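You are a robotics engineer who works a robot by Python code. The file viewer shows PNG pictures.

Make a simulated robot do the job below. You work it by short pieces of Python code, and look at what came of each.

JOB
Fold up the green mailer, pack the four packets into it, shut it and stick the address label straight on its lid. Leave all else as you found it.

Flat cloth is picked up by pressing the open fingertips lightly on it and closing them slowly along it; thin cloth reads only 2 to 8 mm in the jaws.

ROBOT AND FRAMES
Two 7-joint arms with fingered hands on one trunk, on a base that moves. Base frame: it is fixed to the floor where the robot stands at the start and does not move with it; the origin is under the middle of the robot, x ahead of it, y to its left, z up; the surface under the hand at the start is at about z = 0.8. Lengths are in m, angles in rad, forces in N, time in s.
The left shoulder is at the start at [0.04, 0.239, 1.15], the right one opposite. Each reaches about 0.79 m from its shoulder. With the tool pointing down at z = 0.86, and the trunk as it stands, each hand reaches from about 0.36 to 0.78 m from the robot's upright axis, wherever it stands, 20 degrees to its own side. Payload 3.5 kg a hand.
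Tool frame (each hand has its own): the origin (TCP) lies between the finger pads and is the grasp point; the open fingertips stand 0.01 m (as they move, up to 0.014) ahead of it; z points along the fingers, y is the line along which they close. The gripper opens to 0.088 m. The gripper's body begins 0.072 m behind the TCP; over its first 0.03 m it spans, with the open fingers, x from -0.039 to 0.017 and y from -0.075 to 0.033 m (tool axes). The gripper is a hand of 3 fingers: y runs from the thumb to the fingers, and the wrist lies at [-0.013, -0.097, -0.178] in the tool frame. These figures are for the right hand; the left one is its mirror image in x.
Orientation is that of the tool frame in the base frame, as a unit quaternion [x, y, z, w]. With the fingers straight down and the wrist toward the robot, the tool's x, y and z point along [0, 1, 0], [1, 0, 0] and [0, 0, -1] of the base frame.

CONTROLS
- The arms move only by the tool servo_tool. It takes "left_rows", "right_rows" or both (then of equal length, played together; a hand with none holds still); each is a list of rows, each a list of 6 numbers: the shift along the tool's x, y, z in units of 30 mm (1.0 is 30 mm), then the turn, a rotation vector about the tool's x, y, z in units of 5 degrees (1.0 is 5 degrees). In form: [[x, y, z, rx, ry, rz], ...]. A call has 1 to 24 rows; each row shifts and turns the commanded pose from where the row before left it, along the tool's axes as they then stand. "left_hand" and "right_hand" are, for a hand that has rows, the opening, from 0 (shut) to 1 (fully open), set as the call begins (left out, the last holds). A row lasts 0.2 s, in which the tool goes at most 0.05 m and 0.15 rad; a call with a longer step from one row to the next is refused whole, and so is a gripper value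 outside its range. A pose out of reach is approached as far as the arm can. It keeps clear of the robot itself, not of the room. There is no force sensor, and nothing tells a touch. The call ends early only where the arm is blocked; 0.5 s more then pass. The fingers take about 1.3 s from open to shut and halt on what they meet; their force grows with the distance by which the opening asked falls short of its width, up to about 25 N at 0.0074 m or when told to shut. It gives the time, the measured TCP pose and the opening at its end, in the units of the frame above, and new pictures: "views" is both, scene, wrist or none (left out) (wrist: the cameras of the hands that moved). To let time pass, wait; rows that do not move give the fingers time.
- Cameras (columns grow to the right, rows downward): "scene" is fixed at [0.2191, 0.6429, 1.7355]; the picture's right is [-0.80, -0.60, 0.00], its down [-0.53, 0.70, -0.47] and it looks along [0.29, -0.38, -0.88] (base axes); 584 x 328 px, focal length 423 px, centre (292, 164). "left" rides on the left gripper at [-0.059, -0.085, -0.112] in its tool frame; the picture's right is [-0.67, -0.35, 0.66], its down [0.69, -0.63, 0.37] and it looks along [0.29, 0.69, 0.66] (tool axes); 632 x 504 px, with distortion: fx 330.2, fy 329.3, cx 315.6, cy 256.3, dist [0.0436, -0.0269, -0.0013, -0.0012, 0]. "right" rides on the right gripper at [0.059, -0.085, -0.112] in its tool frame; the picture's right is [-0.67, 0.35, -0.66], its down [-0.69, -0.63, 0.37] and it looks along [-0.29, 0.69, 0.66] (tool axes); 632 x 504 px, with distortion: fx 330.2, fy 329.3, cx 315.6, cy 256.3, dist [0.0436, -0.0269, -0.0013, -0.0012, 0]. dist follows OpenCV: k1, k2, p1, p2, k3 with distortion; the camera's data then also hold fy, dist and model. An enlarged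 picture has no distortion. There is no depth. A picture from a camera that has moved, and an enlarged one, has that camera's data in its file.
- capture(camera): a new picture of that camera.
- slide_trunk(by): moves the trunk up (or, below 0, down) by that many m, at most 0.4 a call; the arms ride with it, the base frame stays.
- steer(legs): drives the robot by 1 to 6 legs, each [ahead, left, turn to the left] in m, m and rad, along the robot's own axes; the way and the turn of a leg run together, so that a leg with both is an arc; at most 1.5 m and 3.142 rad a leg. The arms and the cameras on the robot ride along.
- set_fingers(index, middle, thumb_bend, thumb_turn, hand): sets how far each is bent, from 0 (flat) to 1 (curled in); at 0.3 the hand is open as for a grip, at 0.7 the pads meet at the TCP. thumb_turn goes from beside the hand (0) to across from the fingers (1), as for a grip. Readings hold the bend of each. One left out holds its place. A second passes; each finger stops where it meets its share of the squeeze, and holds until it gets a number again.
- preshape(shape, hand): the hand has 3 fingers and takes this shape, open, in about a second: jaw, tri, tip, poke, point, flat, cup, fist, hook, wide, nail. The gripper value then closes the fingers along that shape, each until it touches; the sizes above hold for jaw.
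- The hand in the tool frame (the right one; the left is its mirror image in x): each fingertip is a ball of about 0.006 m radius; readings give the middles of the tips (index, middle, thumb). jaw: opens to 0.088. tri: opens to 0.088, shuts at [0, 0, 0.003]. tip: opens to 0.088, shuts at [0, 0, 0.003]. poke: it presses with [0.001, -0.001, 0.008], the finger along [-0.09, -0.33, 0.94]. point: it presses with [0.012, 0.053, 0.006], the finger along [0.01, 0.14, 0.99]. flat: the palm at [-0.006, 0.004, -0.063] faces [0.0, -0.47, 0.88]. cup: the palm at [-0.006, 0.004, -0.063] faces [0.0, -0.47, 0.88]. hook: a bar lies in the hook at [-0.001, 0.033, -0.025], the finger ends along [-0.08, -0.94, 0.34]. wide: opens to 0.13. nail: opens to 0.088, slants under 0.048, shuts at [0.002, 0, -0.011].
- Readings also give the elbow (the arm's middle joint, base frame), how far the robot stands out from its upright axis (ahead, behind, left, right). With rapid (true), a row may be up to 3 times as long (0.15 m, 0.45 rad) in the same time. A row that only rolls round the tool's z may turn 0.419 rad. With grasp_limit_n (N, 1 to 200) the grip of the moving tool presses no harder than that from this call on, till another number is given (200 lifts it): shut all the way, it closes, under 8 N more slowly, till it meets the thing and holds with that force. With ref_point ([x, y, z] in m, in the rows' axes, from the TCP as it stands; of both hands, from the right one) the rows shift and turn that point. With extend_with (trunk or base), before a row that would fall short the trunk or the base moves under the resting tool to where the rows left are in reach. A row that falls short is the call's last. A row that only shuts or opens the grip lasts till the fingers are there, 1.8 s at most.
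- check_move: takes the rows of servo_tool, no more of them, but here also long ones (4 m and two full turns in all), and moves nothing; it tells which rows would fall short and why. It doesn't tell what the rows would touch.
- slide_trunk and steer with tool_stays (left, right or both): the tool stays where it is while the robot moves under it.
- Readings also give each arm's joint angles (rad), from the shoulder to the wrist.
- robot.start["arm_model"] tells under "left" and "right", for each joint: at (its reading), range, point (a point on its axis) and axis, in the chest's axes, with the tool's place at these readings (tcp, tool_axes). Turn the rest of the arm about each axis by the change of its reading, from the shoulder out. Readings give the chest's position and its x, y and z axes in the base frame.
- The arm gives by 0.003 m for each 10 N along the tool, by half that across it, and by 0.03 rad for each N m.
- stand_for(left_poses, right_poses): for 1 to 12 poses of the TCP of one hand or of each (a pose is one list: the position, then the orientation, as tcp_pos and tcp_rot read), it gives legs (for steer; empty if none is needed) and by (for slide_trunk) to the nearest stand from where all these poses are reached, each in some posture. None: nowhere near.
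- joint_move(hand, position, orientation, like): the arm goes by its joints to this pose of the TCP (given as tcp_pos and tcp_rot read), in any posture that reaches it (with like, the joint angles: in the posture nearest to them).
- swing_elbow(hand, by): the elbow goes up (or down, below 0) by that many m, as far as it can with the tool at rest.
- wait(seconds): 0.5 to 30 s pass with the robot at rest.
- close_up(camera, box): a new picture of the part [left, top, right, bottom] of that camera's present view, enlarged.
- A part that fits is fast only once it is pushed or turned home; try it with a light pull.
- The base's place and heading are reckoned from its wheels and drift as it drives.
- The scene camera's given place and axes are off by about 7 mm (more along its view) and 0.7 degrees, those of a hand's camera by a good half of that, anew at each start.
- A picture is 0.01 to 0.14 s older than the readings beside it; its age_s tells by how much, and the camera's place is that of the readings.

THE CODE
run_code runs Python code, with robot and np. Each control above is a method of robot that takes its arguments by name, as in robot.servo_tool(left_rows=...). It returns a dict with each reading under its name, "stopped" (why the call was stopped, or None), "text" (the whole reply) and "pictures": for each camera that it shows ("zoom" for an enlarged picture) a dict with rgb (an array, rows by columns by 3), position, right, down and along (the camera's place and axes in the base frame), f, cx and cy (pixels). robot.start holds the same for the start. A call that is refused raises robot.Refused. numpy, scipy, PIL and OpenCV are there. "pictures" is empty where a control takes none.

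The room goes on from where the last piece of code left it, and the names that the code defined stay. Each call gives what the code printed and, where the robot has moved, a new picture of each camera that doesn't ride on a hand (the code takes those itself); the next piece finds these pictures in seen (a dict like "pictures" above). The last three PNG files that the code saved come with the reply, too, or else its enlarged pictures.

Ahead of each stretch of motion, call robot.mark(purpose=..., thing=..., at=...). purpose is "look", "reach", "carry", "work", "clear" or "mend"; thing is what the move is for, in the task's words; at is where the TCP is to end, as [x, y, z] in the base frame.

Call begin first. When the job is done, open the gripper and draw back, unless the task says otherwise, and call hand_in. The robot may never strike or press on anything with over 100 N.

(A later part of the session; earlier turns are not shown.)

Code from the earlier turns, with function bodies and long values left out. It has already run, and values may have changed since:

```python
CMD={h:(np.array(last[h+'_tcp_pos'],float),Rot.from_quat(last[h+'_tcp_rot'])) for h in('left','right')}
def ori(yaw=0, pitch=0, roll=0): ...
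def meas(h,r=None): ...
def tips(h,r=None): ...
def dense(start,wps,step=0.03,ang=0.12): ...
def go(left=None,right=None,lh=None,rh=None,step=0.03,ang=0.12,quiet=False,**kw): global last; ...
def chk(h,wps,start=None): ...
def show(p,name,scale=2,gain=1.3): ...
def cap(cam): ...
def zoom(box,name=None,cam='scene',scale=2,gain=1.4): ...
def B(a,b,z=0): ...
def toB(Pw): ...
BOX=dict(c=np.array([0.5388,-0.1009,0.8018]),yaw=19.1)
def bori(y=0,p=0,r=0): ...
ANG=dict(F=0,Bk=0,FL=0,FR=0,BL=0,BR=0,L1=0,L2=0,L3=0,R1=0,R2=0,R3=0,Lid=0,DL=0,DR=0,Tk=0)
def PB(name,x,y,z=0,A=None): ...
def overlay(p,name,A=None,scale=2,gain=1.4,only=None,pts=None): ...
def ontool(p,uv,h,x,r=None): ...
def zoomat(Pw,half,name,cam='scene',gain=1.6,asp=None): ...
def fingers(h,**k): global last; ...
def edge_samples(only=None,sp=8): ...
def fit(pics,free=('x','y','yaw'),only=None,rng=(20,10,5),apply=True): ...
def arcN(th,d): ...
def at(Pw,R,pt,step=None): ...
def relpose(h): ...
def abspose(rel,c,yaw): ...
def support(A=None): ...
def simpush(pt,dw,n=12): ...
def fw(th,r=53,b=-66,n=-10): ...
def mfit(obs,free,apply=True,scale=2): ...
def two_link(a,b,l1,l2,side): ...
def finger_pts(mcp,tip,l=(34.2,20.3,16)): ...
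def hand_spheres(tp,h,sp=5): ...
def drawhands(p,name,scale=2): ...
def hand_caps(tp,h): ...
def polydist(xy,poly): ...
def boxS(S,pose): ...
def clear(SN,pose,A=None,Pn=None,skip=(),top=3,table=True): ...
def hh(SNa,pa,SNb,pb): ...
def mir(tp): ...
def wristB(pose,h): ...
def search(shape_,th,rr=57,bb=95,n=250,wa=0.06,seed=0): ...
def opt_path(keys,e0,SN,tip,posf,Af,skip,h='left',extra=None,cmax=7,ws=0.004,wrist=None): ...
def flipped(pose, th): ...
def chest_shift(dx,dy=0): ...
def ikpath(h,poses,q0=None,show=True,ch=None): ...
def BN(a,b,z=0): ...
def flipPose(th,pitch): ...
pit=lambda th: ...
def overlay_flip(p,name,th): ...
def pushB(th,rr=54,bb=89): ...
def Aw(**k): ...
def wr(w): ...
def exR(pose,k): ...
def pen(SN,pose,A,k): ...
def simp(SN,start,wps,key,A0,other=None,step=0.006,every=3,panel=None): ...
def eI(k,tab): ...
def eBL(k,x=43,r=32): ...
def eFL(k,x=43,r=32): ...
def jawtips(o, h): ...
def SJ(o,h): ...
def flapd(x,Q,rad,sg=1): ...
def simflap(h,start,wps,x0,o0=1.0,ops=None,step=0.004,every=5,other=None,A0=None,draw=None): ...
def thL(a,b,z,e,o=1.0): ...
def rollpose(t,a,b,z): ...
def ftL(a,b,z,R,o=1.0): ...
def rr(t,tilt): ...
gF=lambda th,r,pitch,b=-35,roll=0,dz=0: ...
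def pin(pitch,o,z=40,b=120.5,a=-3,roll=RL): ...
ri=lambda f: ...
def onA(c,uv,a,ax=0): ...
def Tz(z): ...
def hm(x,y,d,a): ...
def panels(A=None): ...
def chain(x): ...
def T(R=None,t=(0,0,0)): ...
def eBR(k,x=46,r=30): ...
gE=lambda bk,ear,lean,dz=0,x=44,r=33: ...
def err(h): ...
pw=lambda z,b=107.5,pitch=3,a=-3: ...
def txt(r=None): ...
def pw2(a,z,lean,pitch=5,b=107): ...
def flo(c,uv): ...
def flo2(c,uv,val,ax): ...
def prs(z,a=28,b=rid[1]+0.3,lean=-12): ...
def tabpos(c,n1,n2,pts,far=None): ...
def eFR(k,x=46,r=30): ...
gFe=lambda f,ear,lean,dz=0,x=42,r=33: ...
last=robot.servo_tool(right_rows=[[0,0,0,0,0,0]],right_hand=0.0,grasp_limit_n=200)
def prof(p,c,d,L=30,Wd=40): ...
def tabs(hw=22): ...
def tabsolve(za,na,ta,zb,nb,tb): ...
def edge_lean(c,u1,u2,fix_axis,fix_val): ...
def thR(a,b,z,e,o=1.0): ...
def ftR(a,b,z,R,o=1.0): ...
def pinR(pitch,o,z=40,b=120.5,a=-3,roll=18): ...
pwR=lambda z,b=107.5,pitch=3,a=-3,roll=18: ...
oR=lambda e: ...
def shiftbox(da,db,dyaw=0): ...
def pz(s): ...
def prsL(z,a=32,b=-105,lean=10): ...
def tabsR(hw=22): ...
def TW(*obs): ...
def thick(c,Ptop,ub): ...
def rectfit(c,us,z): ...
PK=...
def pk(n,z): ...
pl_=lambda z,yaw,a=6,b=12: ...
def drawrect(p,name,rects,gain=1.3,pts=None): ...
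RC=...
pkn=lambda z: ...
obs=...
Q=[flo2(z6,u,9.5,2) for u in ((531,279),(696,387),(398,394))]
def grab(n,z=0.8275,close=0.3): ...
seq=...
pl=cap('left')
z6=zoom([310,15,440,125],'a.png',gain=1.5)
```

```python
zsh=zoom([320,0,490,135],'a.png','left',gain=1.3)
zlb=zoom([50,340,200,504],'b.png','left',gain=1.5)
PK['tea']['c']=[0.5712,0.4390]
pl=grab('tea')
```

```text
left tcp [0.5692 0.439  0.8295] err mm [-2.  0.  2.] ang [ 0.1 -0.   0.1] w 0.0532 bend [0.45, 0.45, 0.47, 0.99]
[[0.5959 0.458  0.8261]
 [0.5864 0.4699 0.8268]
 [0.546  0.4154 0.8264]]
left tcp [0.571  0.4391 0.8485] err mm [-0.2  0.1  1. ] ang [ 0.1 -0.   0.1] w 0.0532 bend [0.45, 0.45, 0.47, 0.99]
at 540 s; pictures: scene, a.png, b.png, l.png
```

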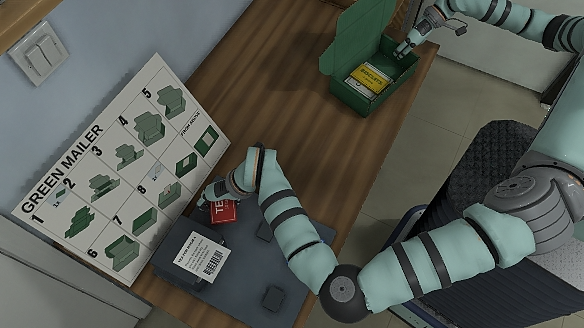

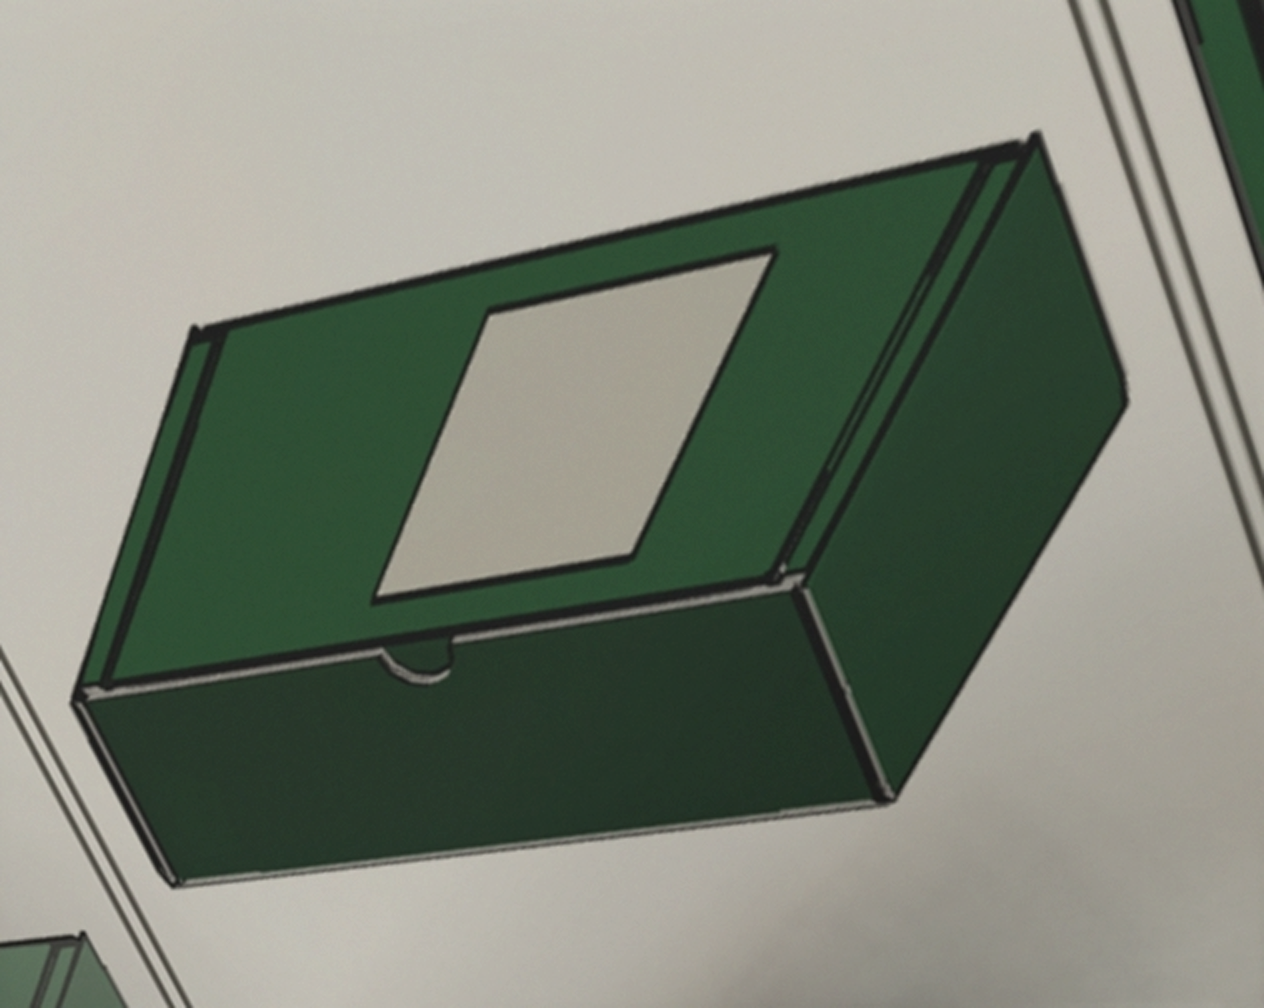

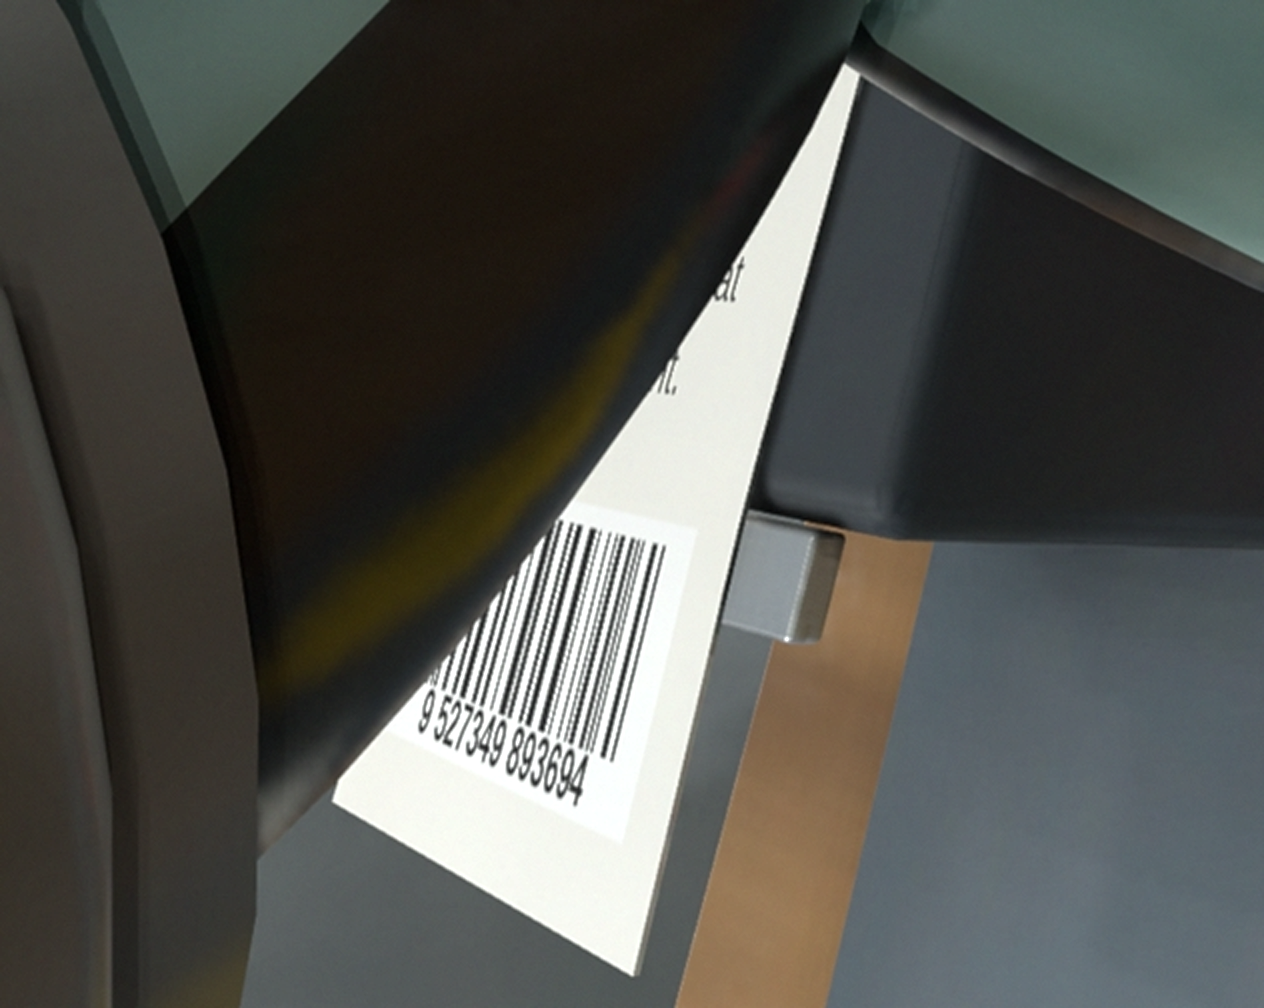

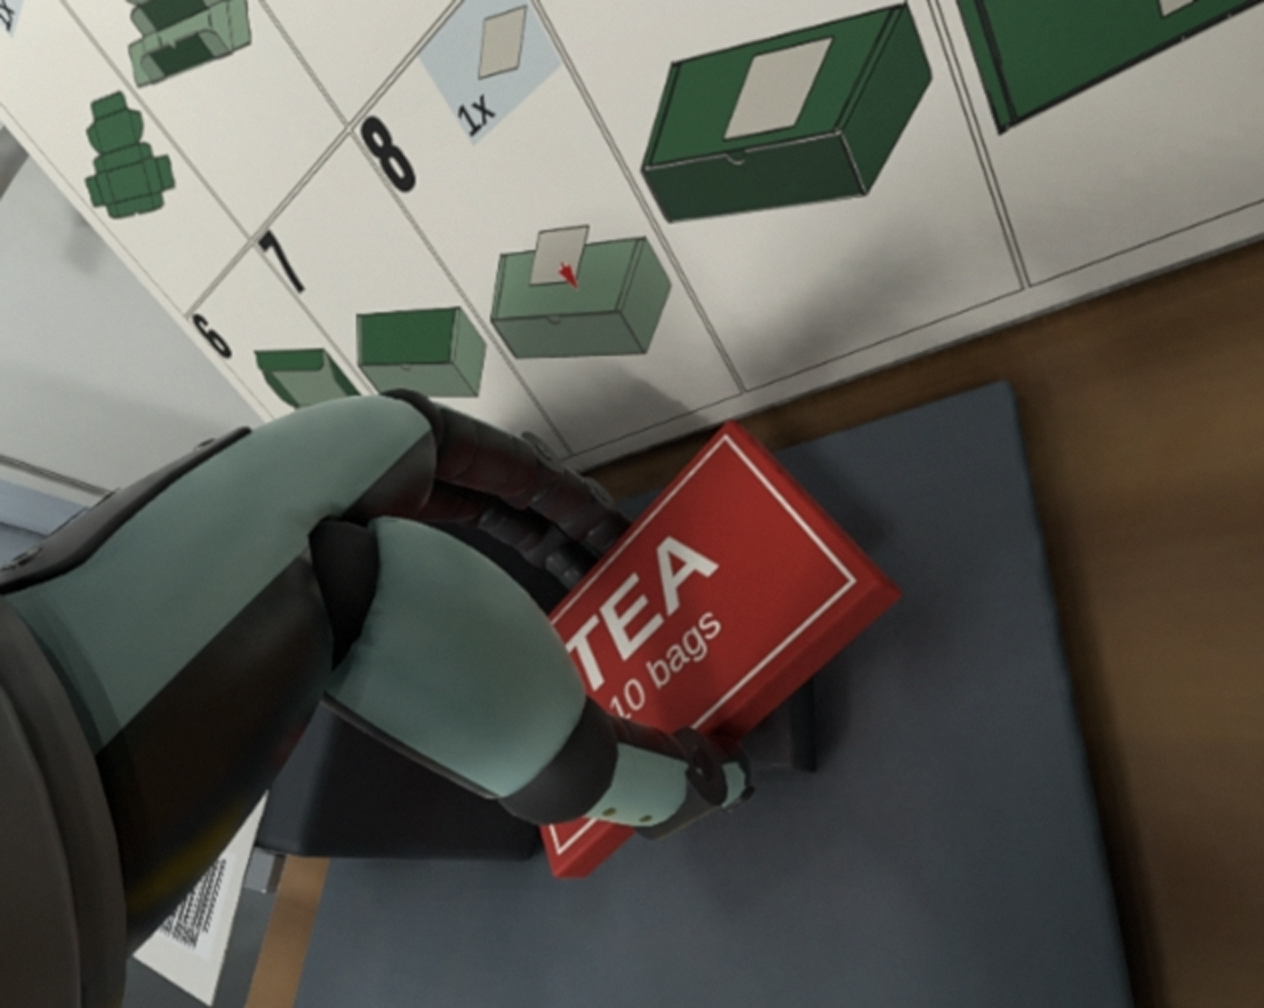

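```python
go(left=[(np.array([0.565,0.41,0.872]),ori(42),0.02),(np.array([0.54,0.30,0.90]),ori(25),0.04),(B(-12,170,108),bori(8),0.04),(B(-5,50,100),bori(0),0.035),(B(1,9,78),bori(0),0.025),(B(2,8,45),bori(0),0.016),(B(2,8,30),bori(0),0.006)],ang=0.1)
pl=cap('left'); show(pl,'a.png',gain=1.6)
if abs(last['left_gripper_width']-0.0532)<0.004:
    robot.mark(purpose='clear',thing='packet of tea: let go',at=[float(v) for v in B(-4,20,92)])
    go(left=[CMD['left']]*2,lh=0.55,grasp_limit_n=200)
pl=cap('left'); show(pl,'l.png',gain=1.6)
seq=[(B(2,8,60),bori(0)),(B(-8,25,98),bori(0)),(B(-45,180,112),bori(8)),(np.array([0.37,0.33,0.895]),ori(8)),pk('sugar',0.858),pk('sugar',0.8275),pk('sugar',0.88),(B(-35,170,108),bori(8)),(B(0,9,90),bori(0)),(B(3,9,38),bori(0))]
r=chk('left',seq)
```

```text
left tcp [ 0.5025 -0.1028  0.8329] err mm [ 0.4 -0.3  1.1] ang [0.  0.  0.4] w 0.0533 bend [0.46, 0.46, 0.46, 0.99]
left tcp [ 0.5025 -0.1026  0.8326] err mm [ 0.4 -0.1  0.8] ang [0.  0.  0.4] w 0.0742 bend [0.37, 0.34, 0.37, 0.98]
every row is in reach
left fingertips at the last pose, as now bent (base frame): [[0.546, -0.112, 0.836], [0.551, -0.098, 0.837], [0.462, -0.097, 0.837]]
at 548 s; pictures: scene, a.png, l.png
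```

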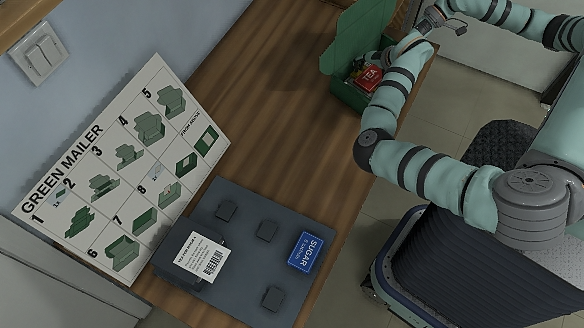

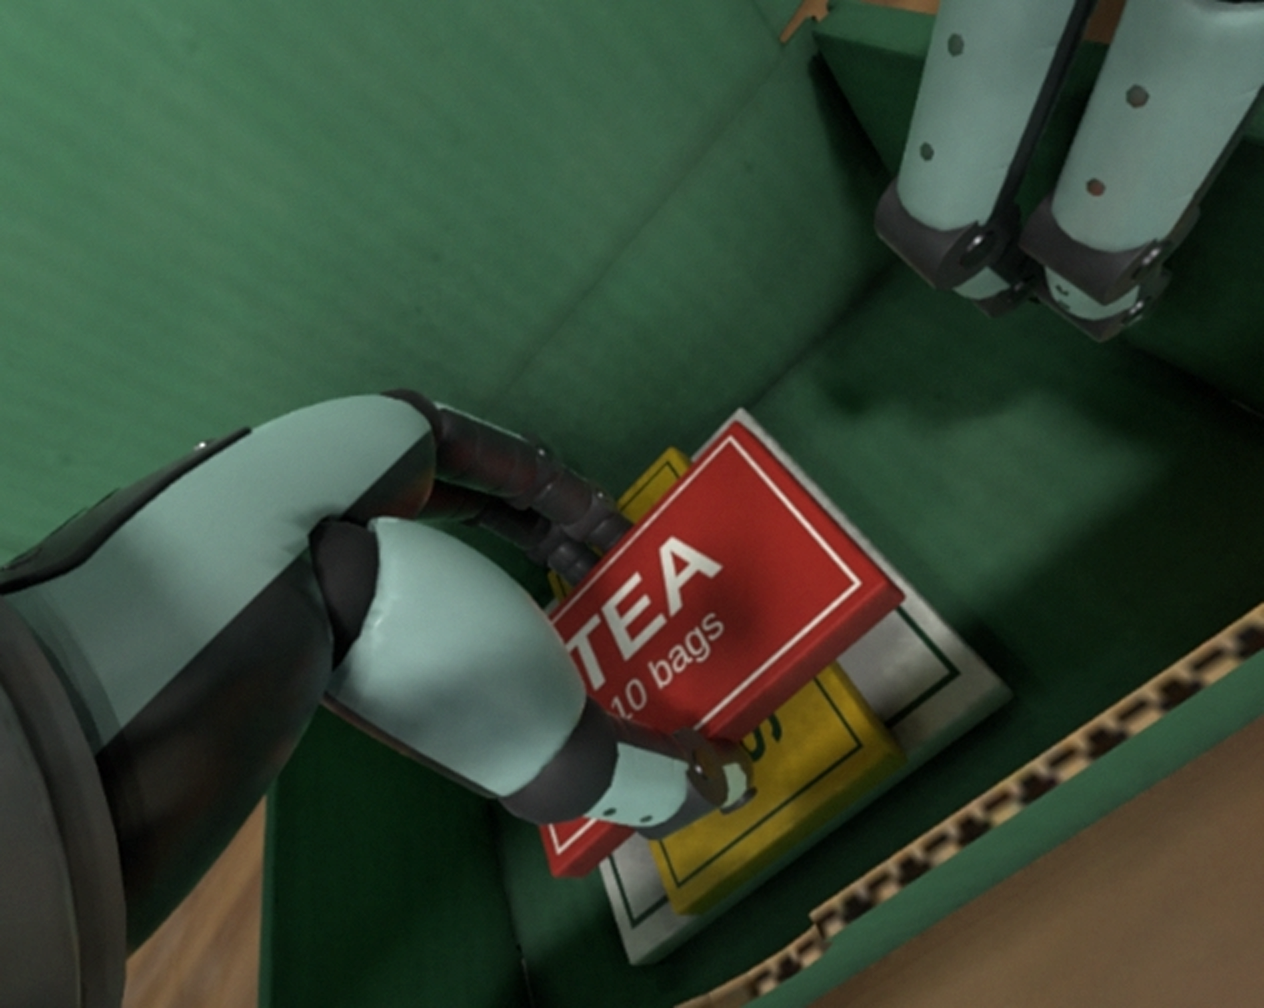

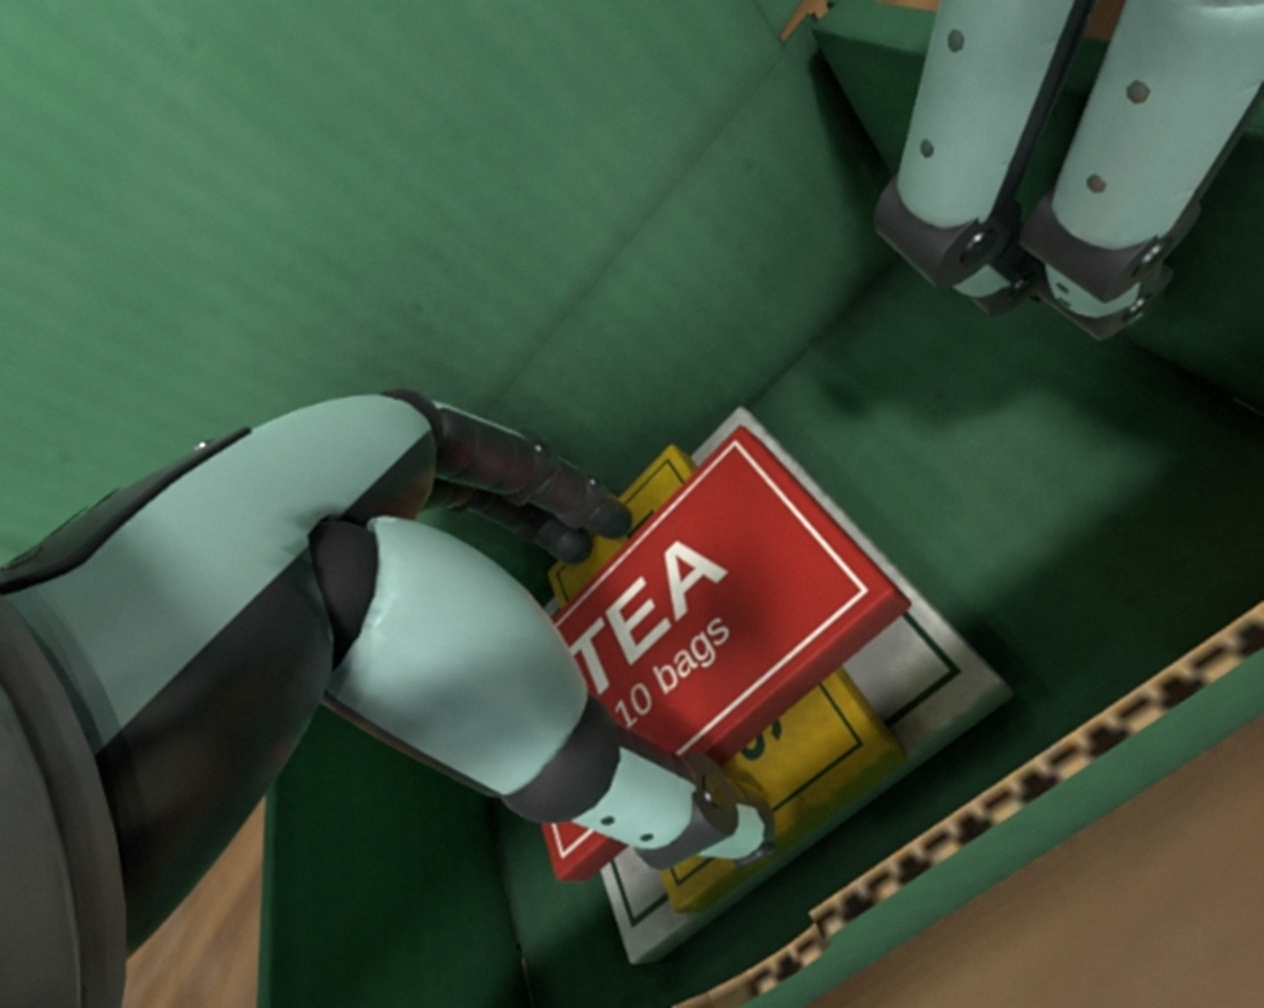

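```python
robot.mark(purpose='reach',thing='packet of sugar',at=[0.3542,0.4092,0.8275])
PK['sugar']['c']=[0.3545,0.4092]
go(left=[seq[0]+(0.016,),seq[1]+(0.03,),seq[2]+(0.045,),seq[3]+(0.045,),pk('sugar',0.856)+(0.03,)],lh=0.58,ang=0.12)
pl=cap('left'); drawrect(pl,'b.png',list(RC.values())[3:])
z6=zoom([310,15,440,125],'a.png',gain=1.5); overlay(z6,'a.png',gain=1.5)
```

```text
left tcp [0.3545 0.4112 0.8594] err mm [0.  2.  3.4] ang [0.  0.  0.2] w 0.0758 bend [0.36, 0.36, 0.35, 0.98]
at 552 s; pictures: scene, b.png, a.png
```

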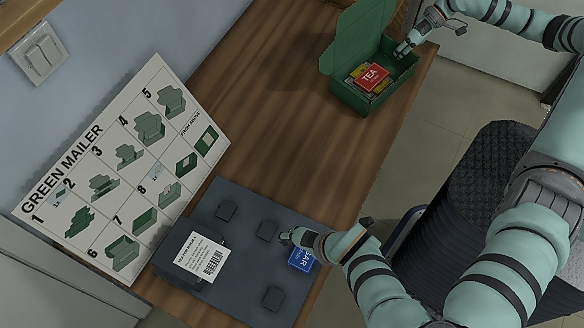

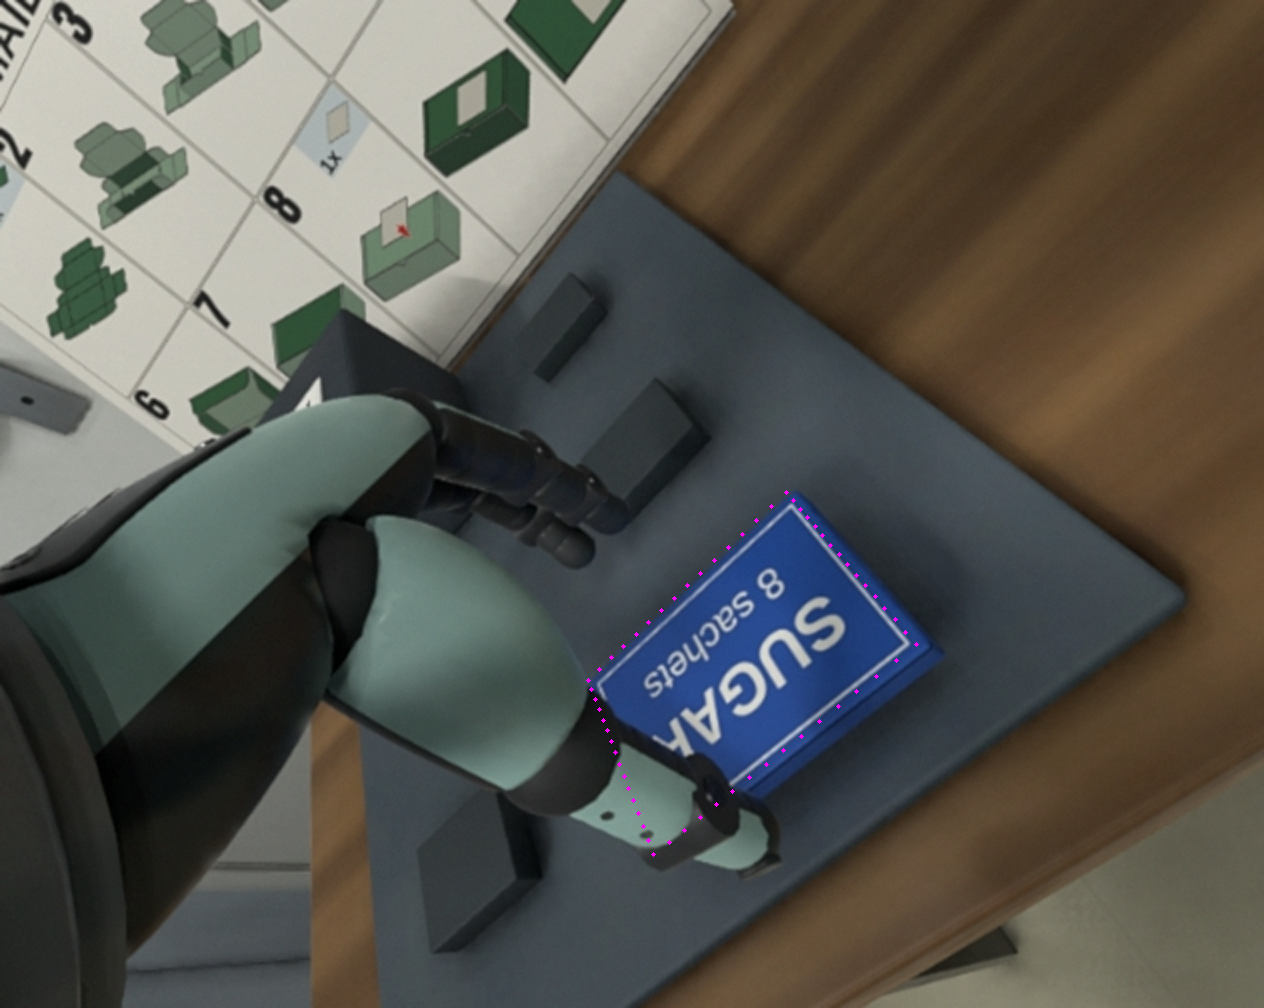

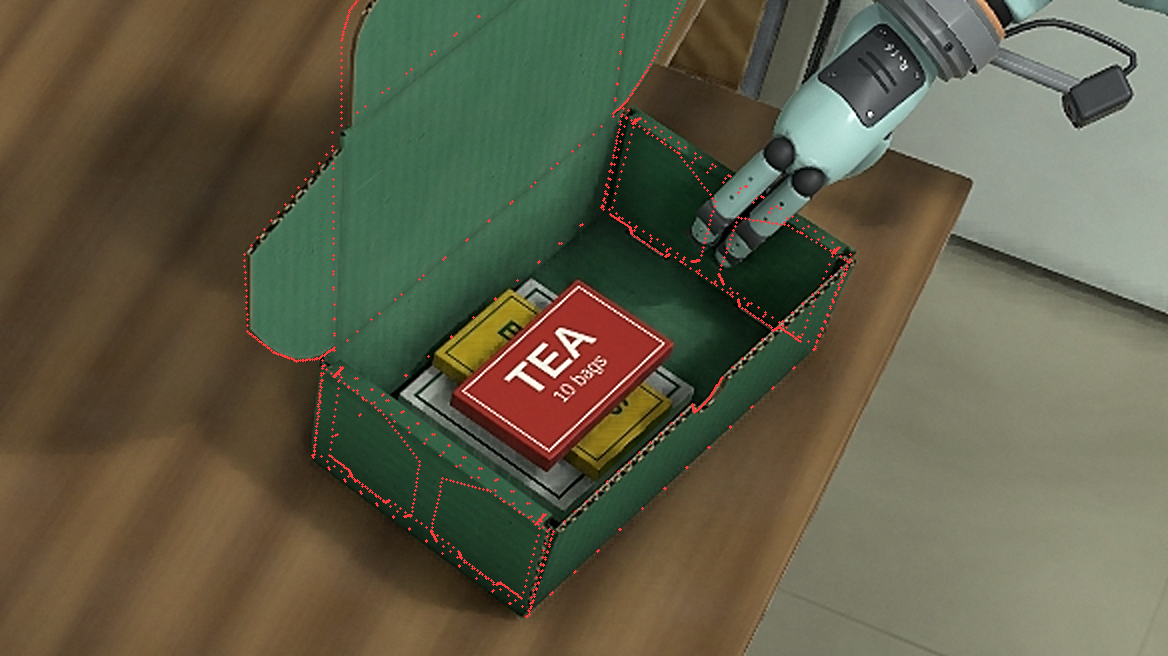

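```python
PK['sugar']['c']=[0.3535,0.4075]
pl=grab('sugar',z=0.825,close=0.28)
```

```text
left tcp [0.3534 0.4081 0.8258] err mm [-0.1  0.6  0.8] ang [0.  0.  0.2] w 0.0503 bend [0.48, 0.48, 0.47, 1.0]
[[0.384  0.4087 0.8215]
 [0.382  0.422  0.8224]
 [0.3212 0.4031 0.8237]]
left tcp [0.3541 0.4062 0.8468] err mm [ 0.6 -1.3  1.8] ang [0.  0.  0.2] w 0.0503 bend [0.48, 0.48, 0.47, 1.0]
at 557 s; pictures: scene, l.png
```

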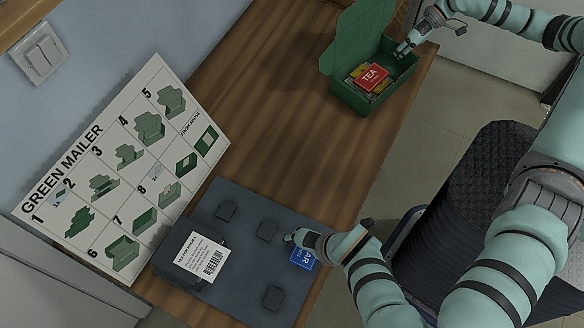

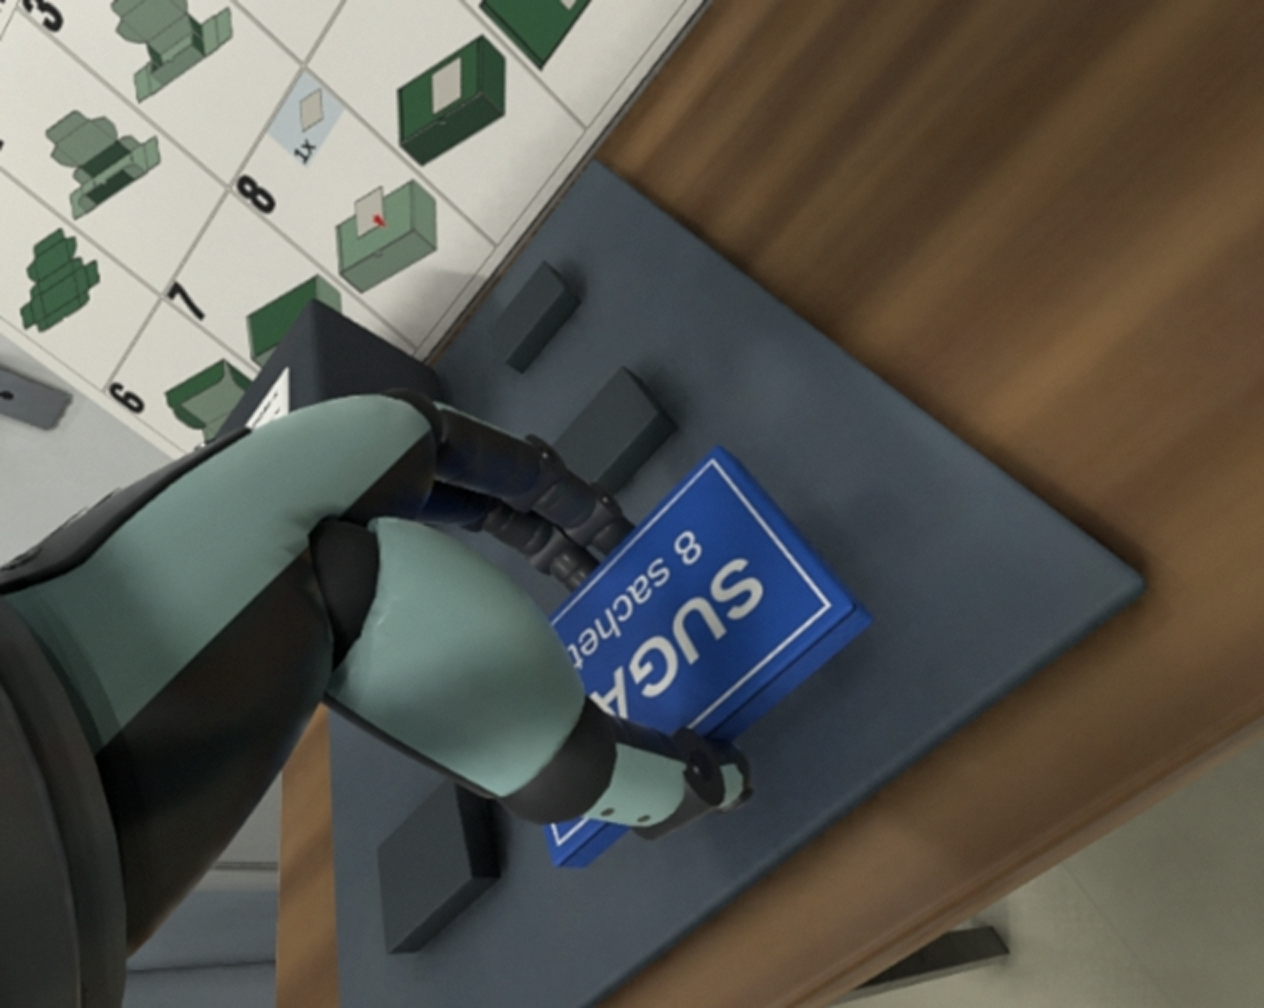

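```python
go(left=[(np.array([0.36,0.38,0.875]),ori(9),0.02),(B(-45,180,108),bori(8),0.04),(B(-8,50,100),bori(0),0.035),(B(1,9,80),bori(0),0.025),(B(2,8,50),bori(0),0.016),(B(2,8,36.5),bori(0),0.006)],ang=0.1)
pl=cap('left'); show(pl,'a.png',gain=1.6)
if abs(last['left_gripper_width']-0.0503)<0.004:
    robot.mark(purpose='clear',thing='packet of sugar: let go',at=[float(v) for v in B(-4,20,92)])
    go(left=[CMD['left']]*2,lh=0.55,grasp_limit_n=200)
pl=cap('left'); show(pl,'l.png',gain=1.6)
pr=cap('right'); overlay(pr,'r.png',gain=1.5)
```

```text
left tcp [ 0.5059 -0.1043  0.8395] err mm [ 3.8 -1.8  1.2] ang [-0.  -0.2  0.2] w 0.05 bend [0.48, 0.48, 0.47, 1.0]
left tcp [ 0.5048 -0.1038  0.836 ] err mm [ 2.7 -1.3 -2.3] ang [0.  0.  0.2] w 0.0731 bend [0.37, 0.37, 0.37, 0.98]
at 564 s; pictures: scene, a.png, l.png, r.png
```

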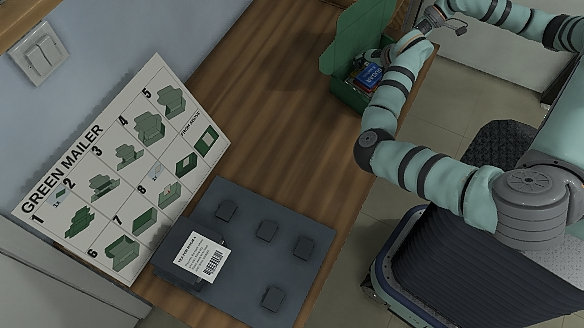

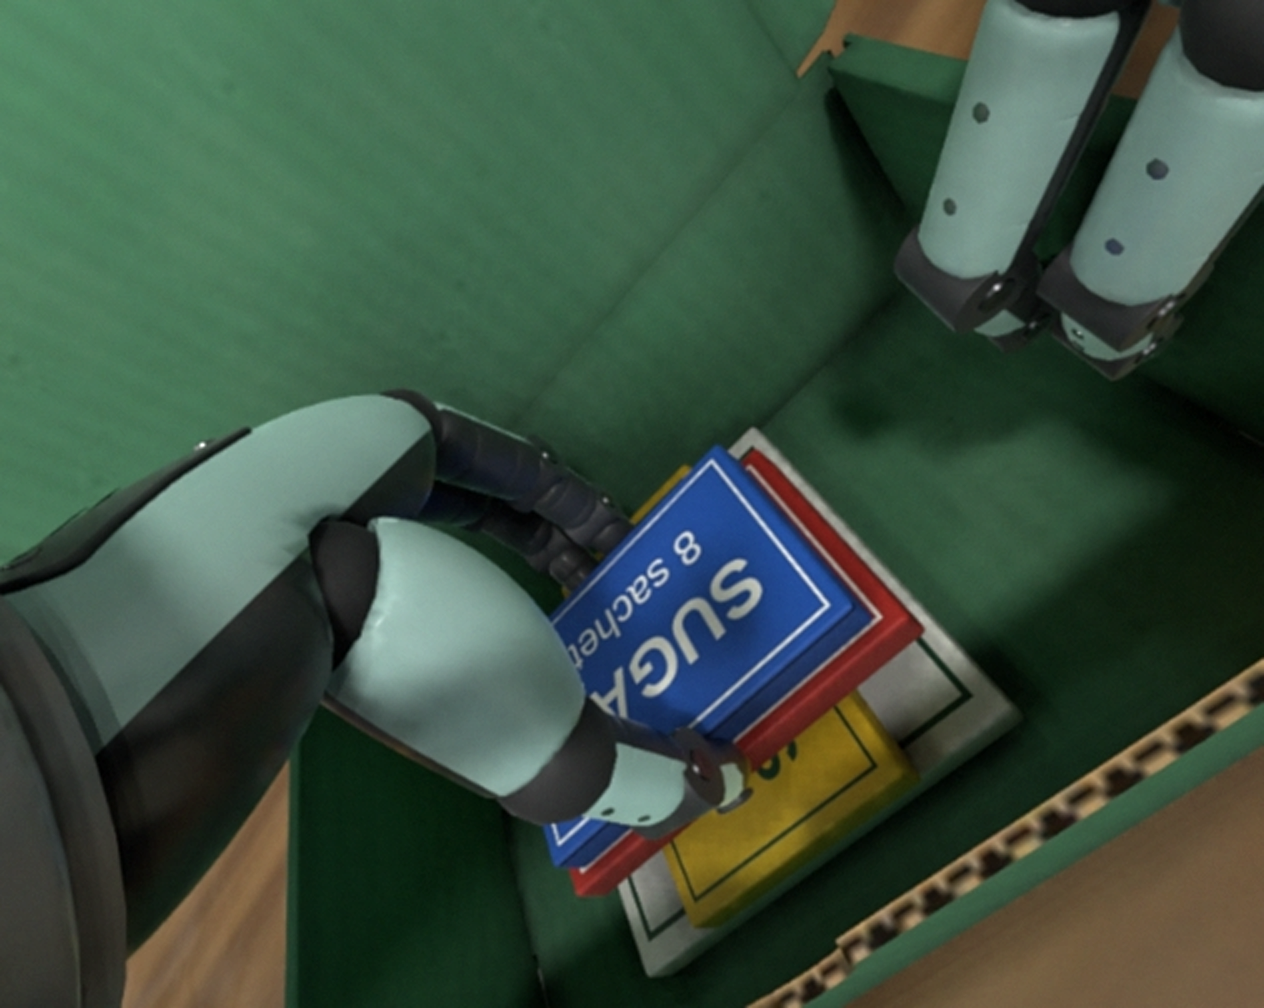

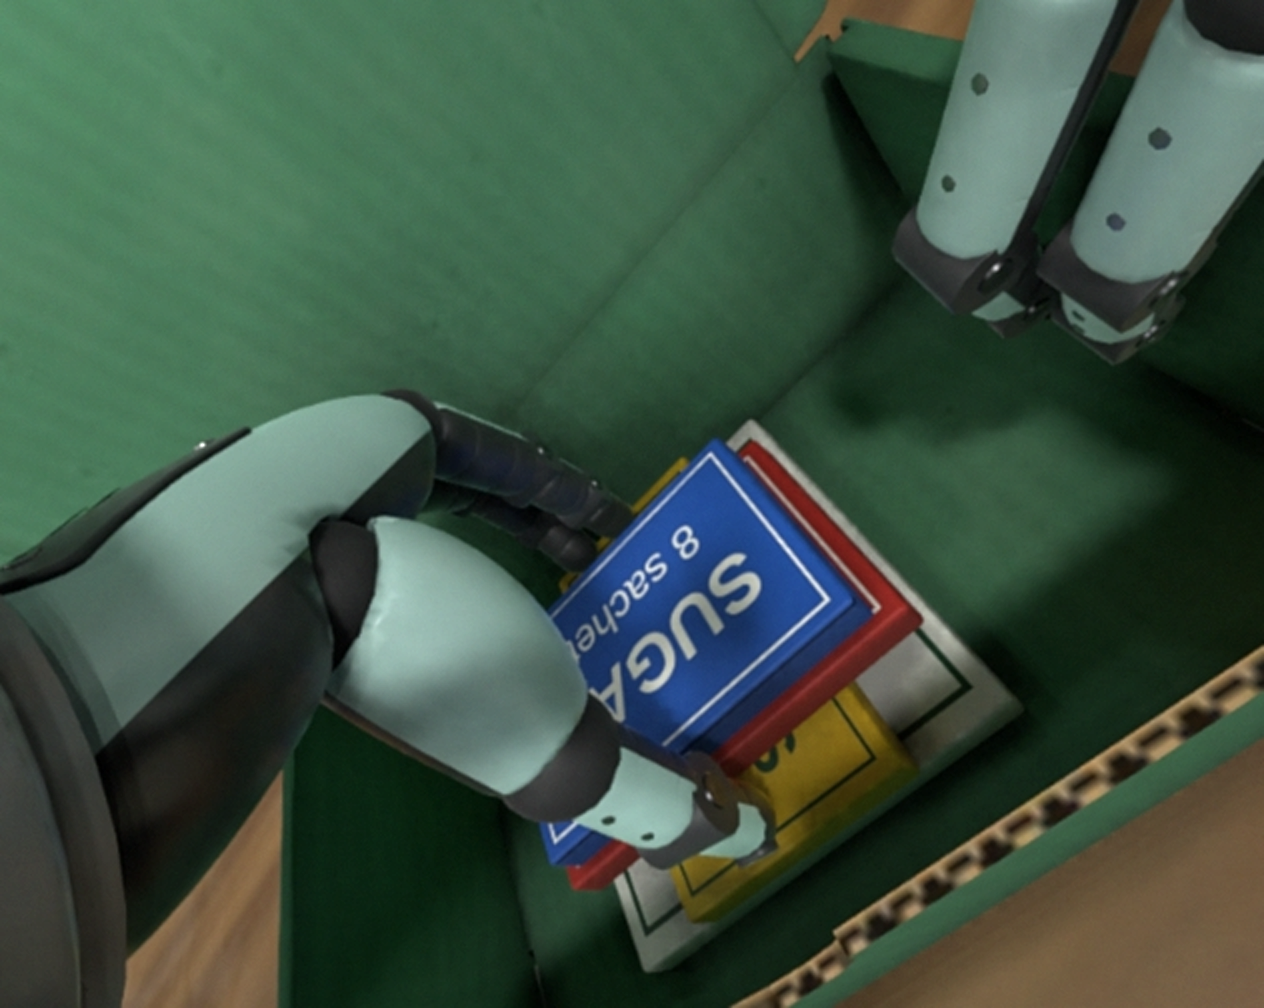

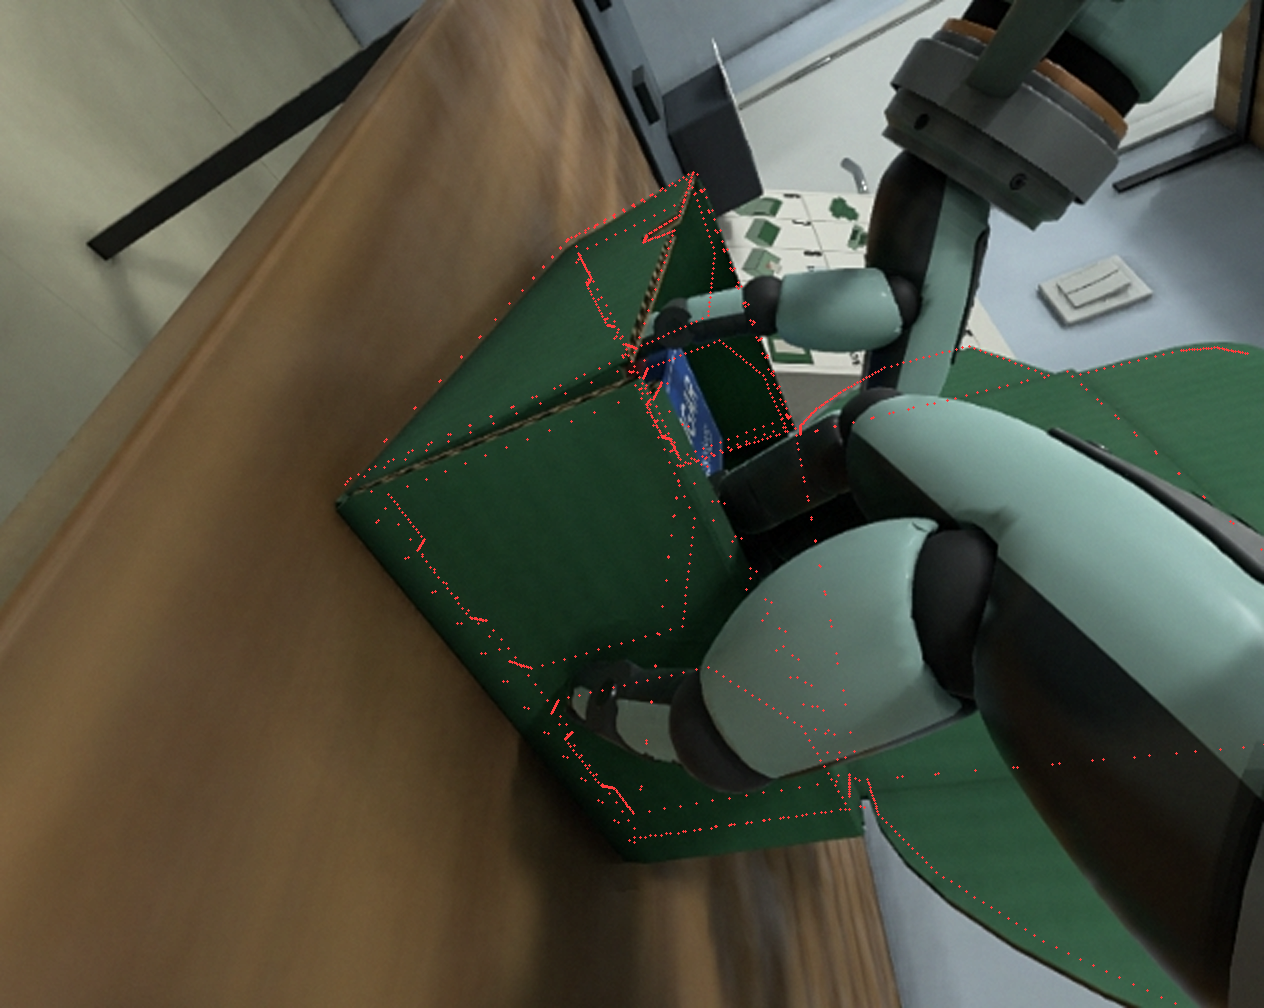

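```python
for psi in (0,90,150): print(psi,PB('DL',45,-58,0,Aw(DL=psi)).round(0),PB('DL',45,-58,-9.7,Aw(DL=psi)).round(0),PB('DR',45,58,-9.7,Aw(DR=psi)).round(0))
print(PB('Lid',58,70,-8.7).round(0),PB('Tk',58,0).round(0),PB('Tk',0,0).round(0))
def dfl(psi,x,y,o,e=(0,0,-62),A=None):
    A=dict(A or ANG,DL=psi); return thL(*PB('DL',x,-y,-9.7,A),e,o)
plan=[(0,48,60,.9),(25,45,60,.9),(50,42,60,.9),(75,39,60,.8),(95,37,61,.68),(115,35,63,.58),(130,34,65,.46),(145,33,67,.32)]
for psi,x,y,o in plan:
    w=dfl(psi,x,y,o); A=Aw(DL=psi); f=toB(w[0]+w[1].apply(jawtips(o,'left')[0]))
    print(psi,toB(w[0]).round(0),'idx',f.round(0),clear(SJ(o,'left'),w,A,top=2,skip=[('th2','DL')]),clear(SJ(o,'left'),w,A,top=1))
WA0=[(B(2,8,60),bori(0),0.016),(B(-6,30,100),bori(0,0,-8),0.03),(B(0,150,122),bori(0,0,-40),0.04),(B(30,195,125),bori(0,0,-58),0.04),thL(45,182,124,(0,0,-62),.9)+(0.03,),thL(92,176,123,(0,0,-62),.9)+(0.03,)]
print(min(clear(SJ(0.9,'left'),q,top=1)[0] for q in dense(WA0[0],WA0[1:],0.01)))
r=chk('left',WA0+[dfl(*q) for q in plan])
```

```text
0 [ 74. 146. 123.] [ 84. 146. 122.] [  84. -146.  122.]
90 [ 30. 100. 129.] [ 30. 110. 129.] [  30. -110.  129.]
150 [ 52.  62. 126.] [ 44.  66. 127.] [ 44. -66. 127.]
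[ 83.  70. 122.] [ 89.   0. 246.] [ 82.   0. 188.]
0 [130. 150. 126.] idx [175. 145. 129.] [(6.5, 'th1', 'DL'), (41.2, 'th2', 'Lid')] [(-0.4, 'th2', 'DL')]
25 [110. 147. 128.] idx [155. 142. 132.] [(9.8, 'th1', 'DL'), (38.7, 'th2', 'Lid')] [(-0.4, 'th2', 'DL')]
50 [ 94. 137. 130.] idx [140. 132. 133.] [(14.2, 'th1', 'DL'), (35.8, 'th2', 'Lid')] [(-0.4, 'th2', 'DL')]
75 [ 81. 123. 131.] idx [122. 117. 134.] [(15.9, 'th1', 'DL'), (32.9, 'th2', 'Lid')] [(-0.4, 'th2', 'DL')]
95 [ 73. 111. 133.] idx [109. 104. 136.] [(15.5, 'th1', 'DL'), (24.6, 'idx3', 'Lid')] [(-0.4, 'th2', 'DL')]
115 [ 71.  99. 135.] idx [103.  92. 137.] [(13.6, 'th1', 'DL'), (17.6, 'idx3', 'Lid')] [(-0.4, 'th2', 'DL')]
130 [ 70.  91. 137.] idx [ 96.  83. 139.] [(10.9, 'idx3', 'Lid'), (12.8, 'th1', 'DL')] [(-0.4, 'th2', 'DL')]
145 [ 69.  83. 138.] idx [ 89.  76. 140.] [(4.2, 'idx3', 'Lid'), (11.5, 'th1', 'DL')] [(-0.4, 'th2', 'DL')]
Traceback (most recent call last):
  File "code216", line 11, in <module>
    print(min(clear(SJ(0.9,'left'),q,top=1)[0] for q in dense(WA0[0],WA0[1:],0.01)))
                                                        ~~~~~^^^^^^^^^^^^^^^^^^^^^
  File "code10", line 14, in dense
    out=[]; p,R=start
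            ^^^
ValueError: too many values to unpack (expected 2)
at 564 s; pictures: none, as the robot has not moved
```

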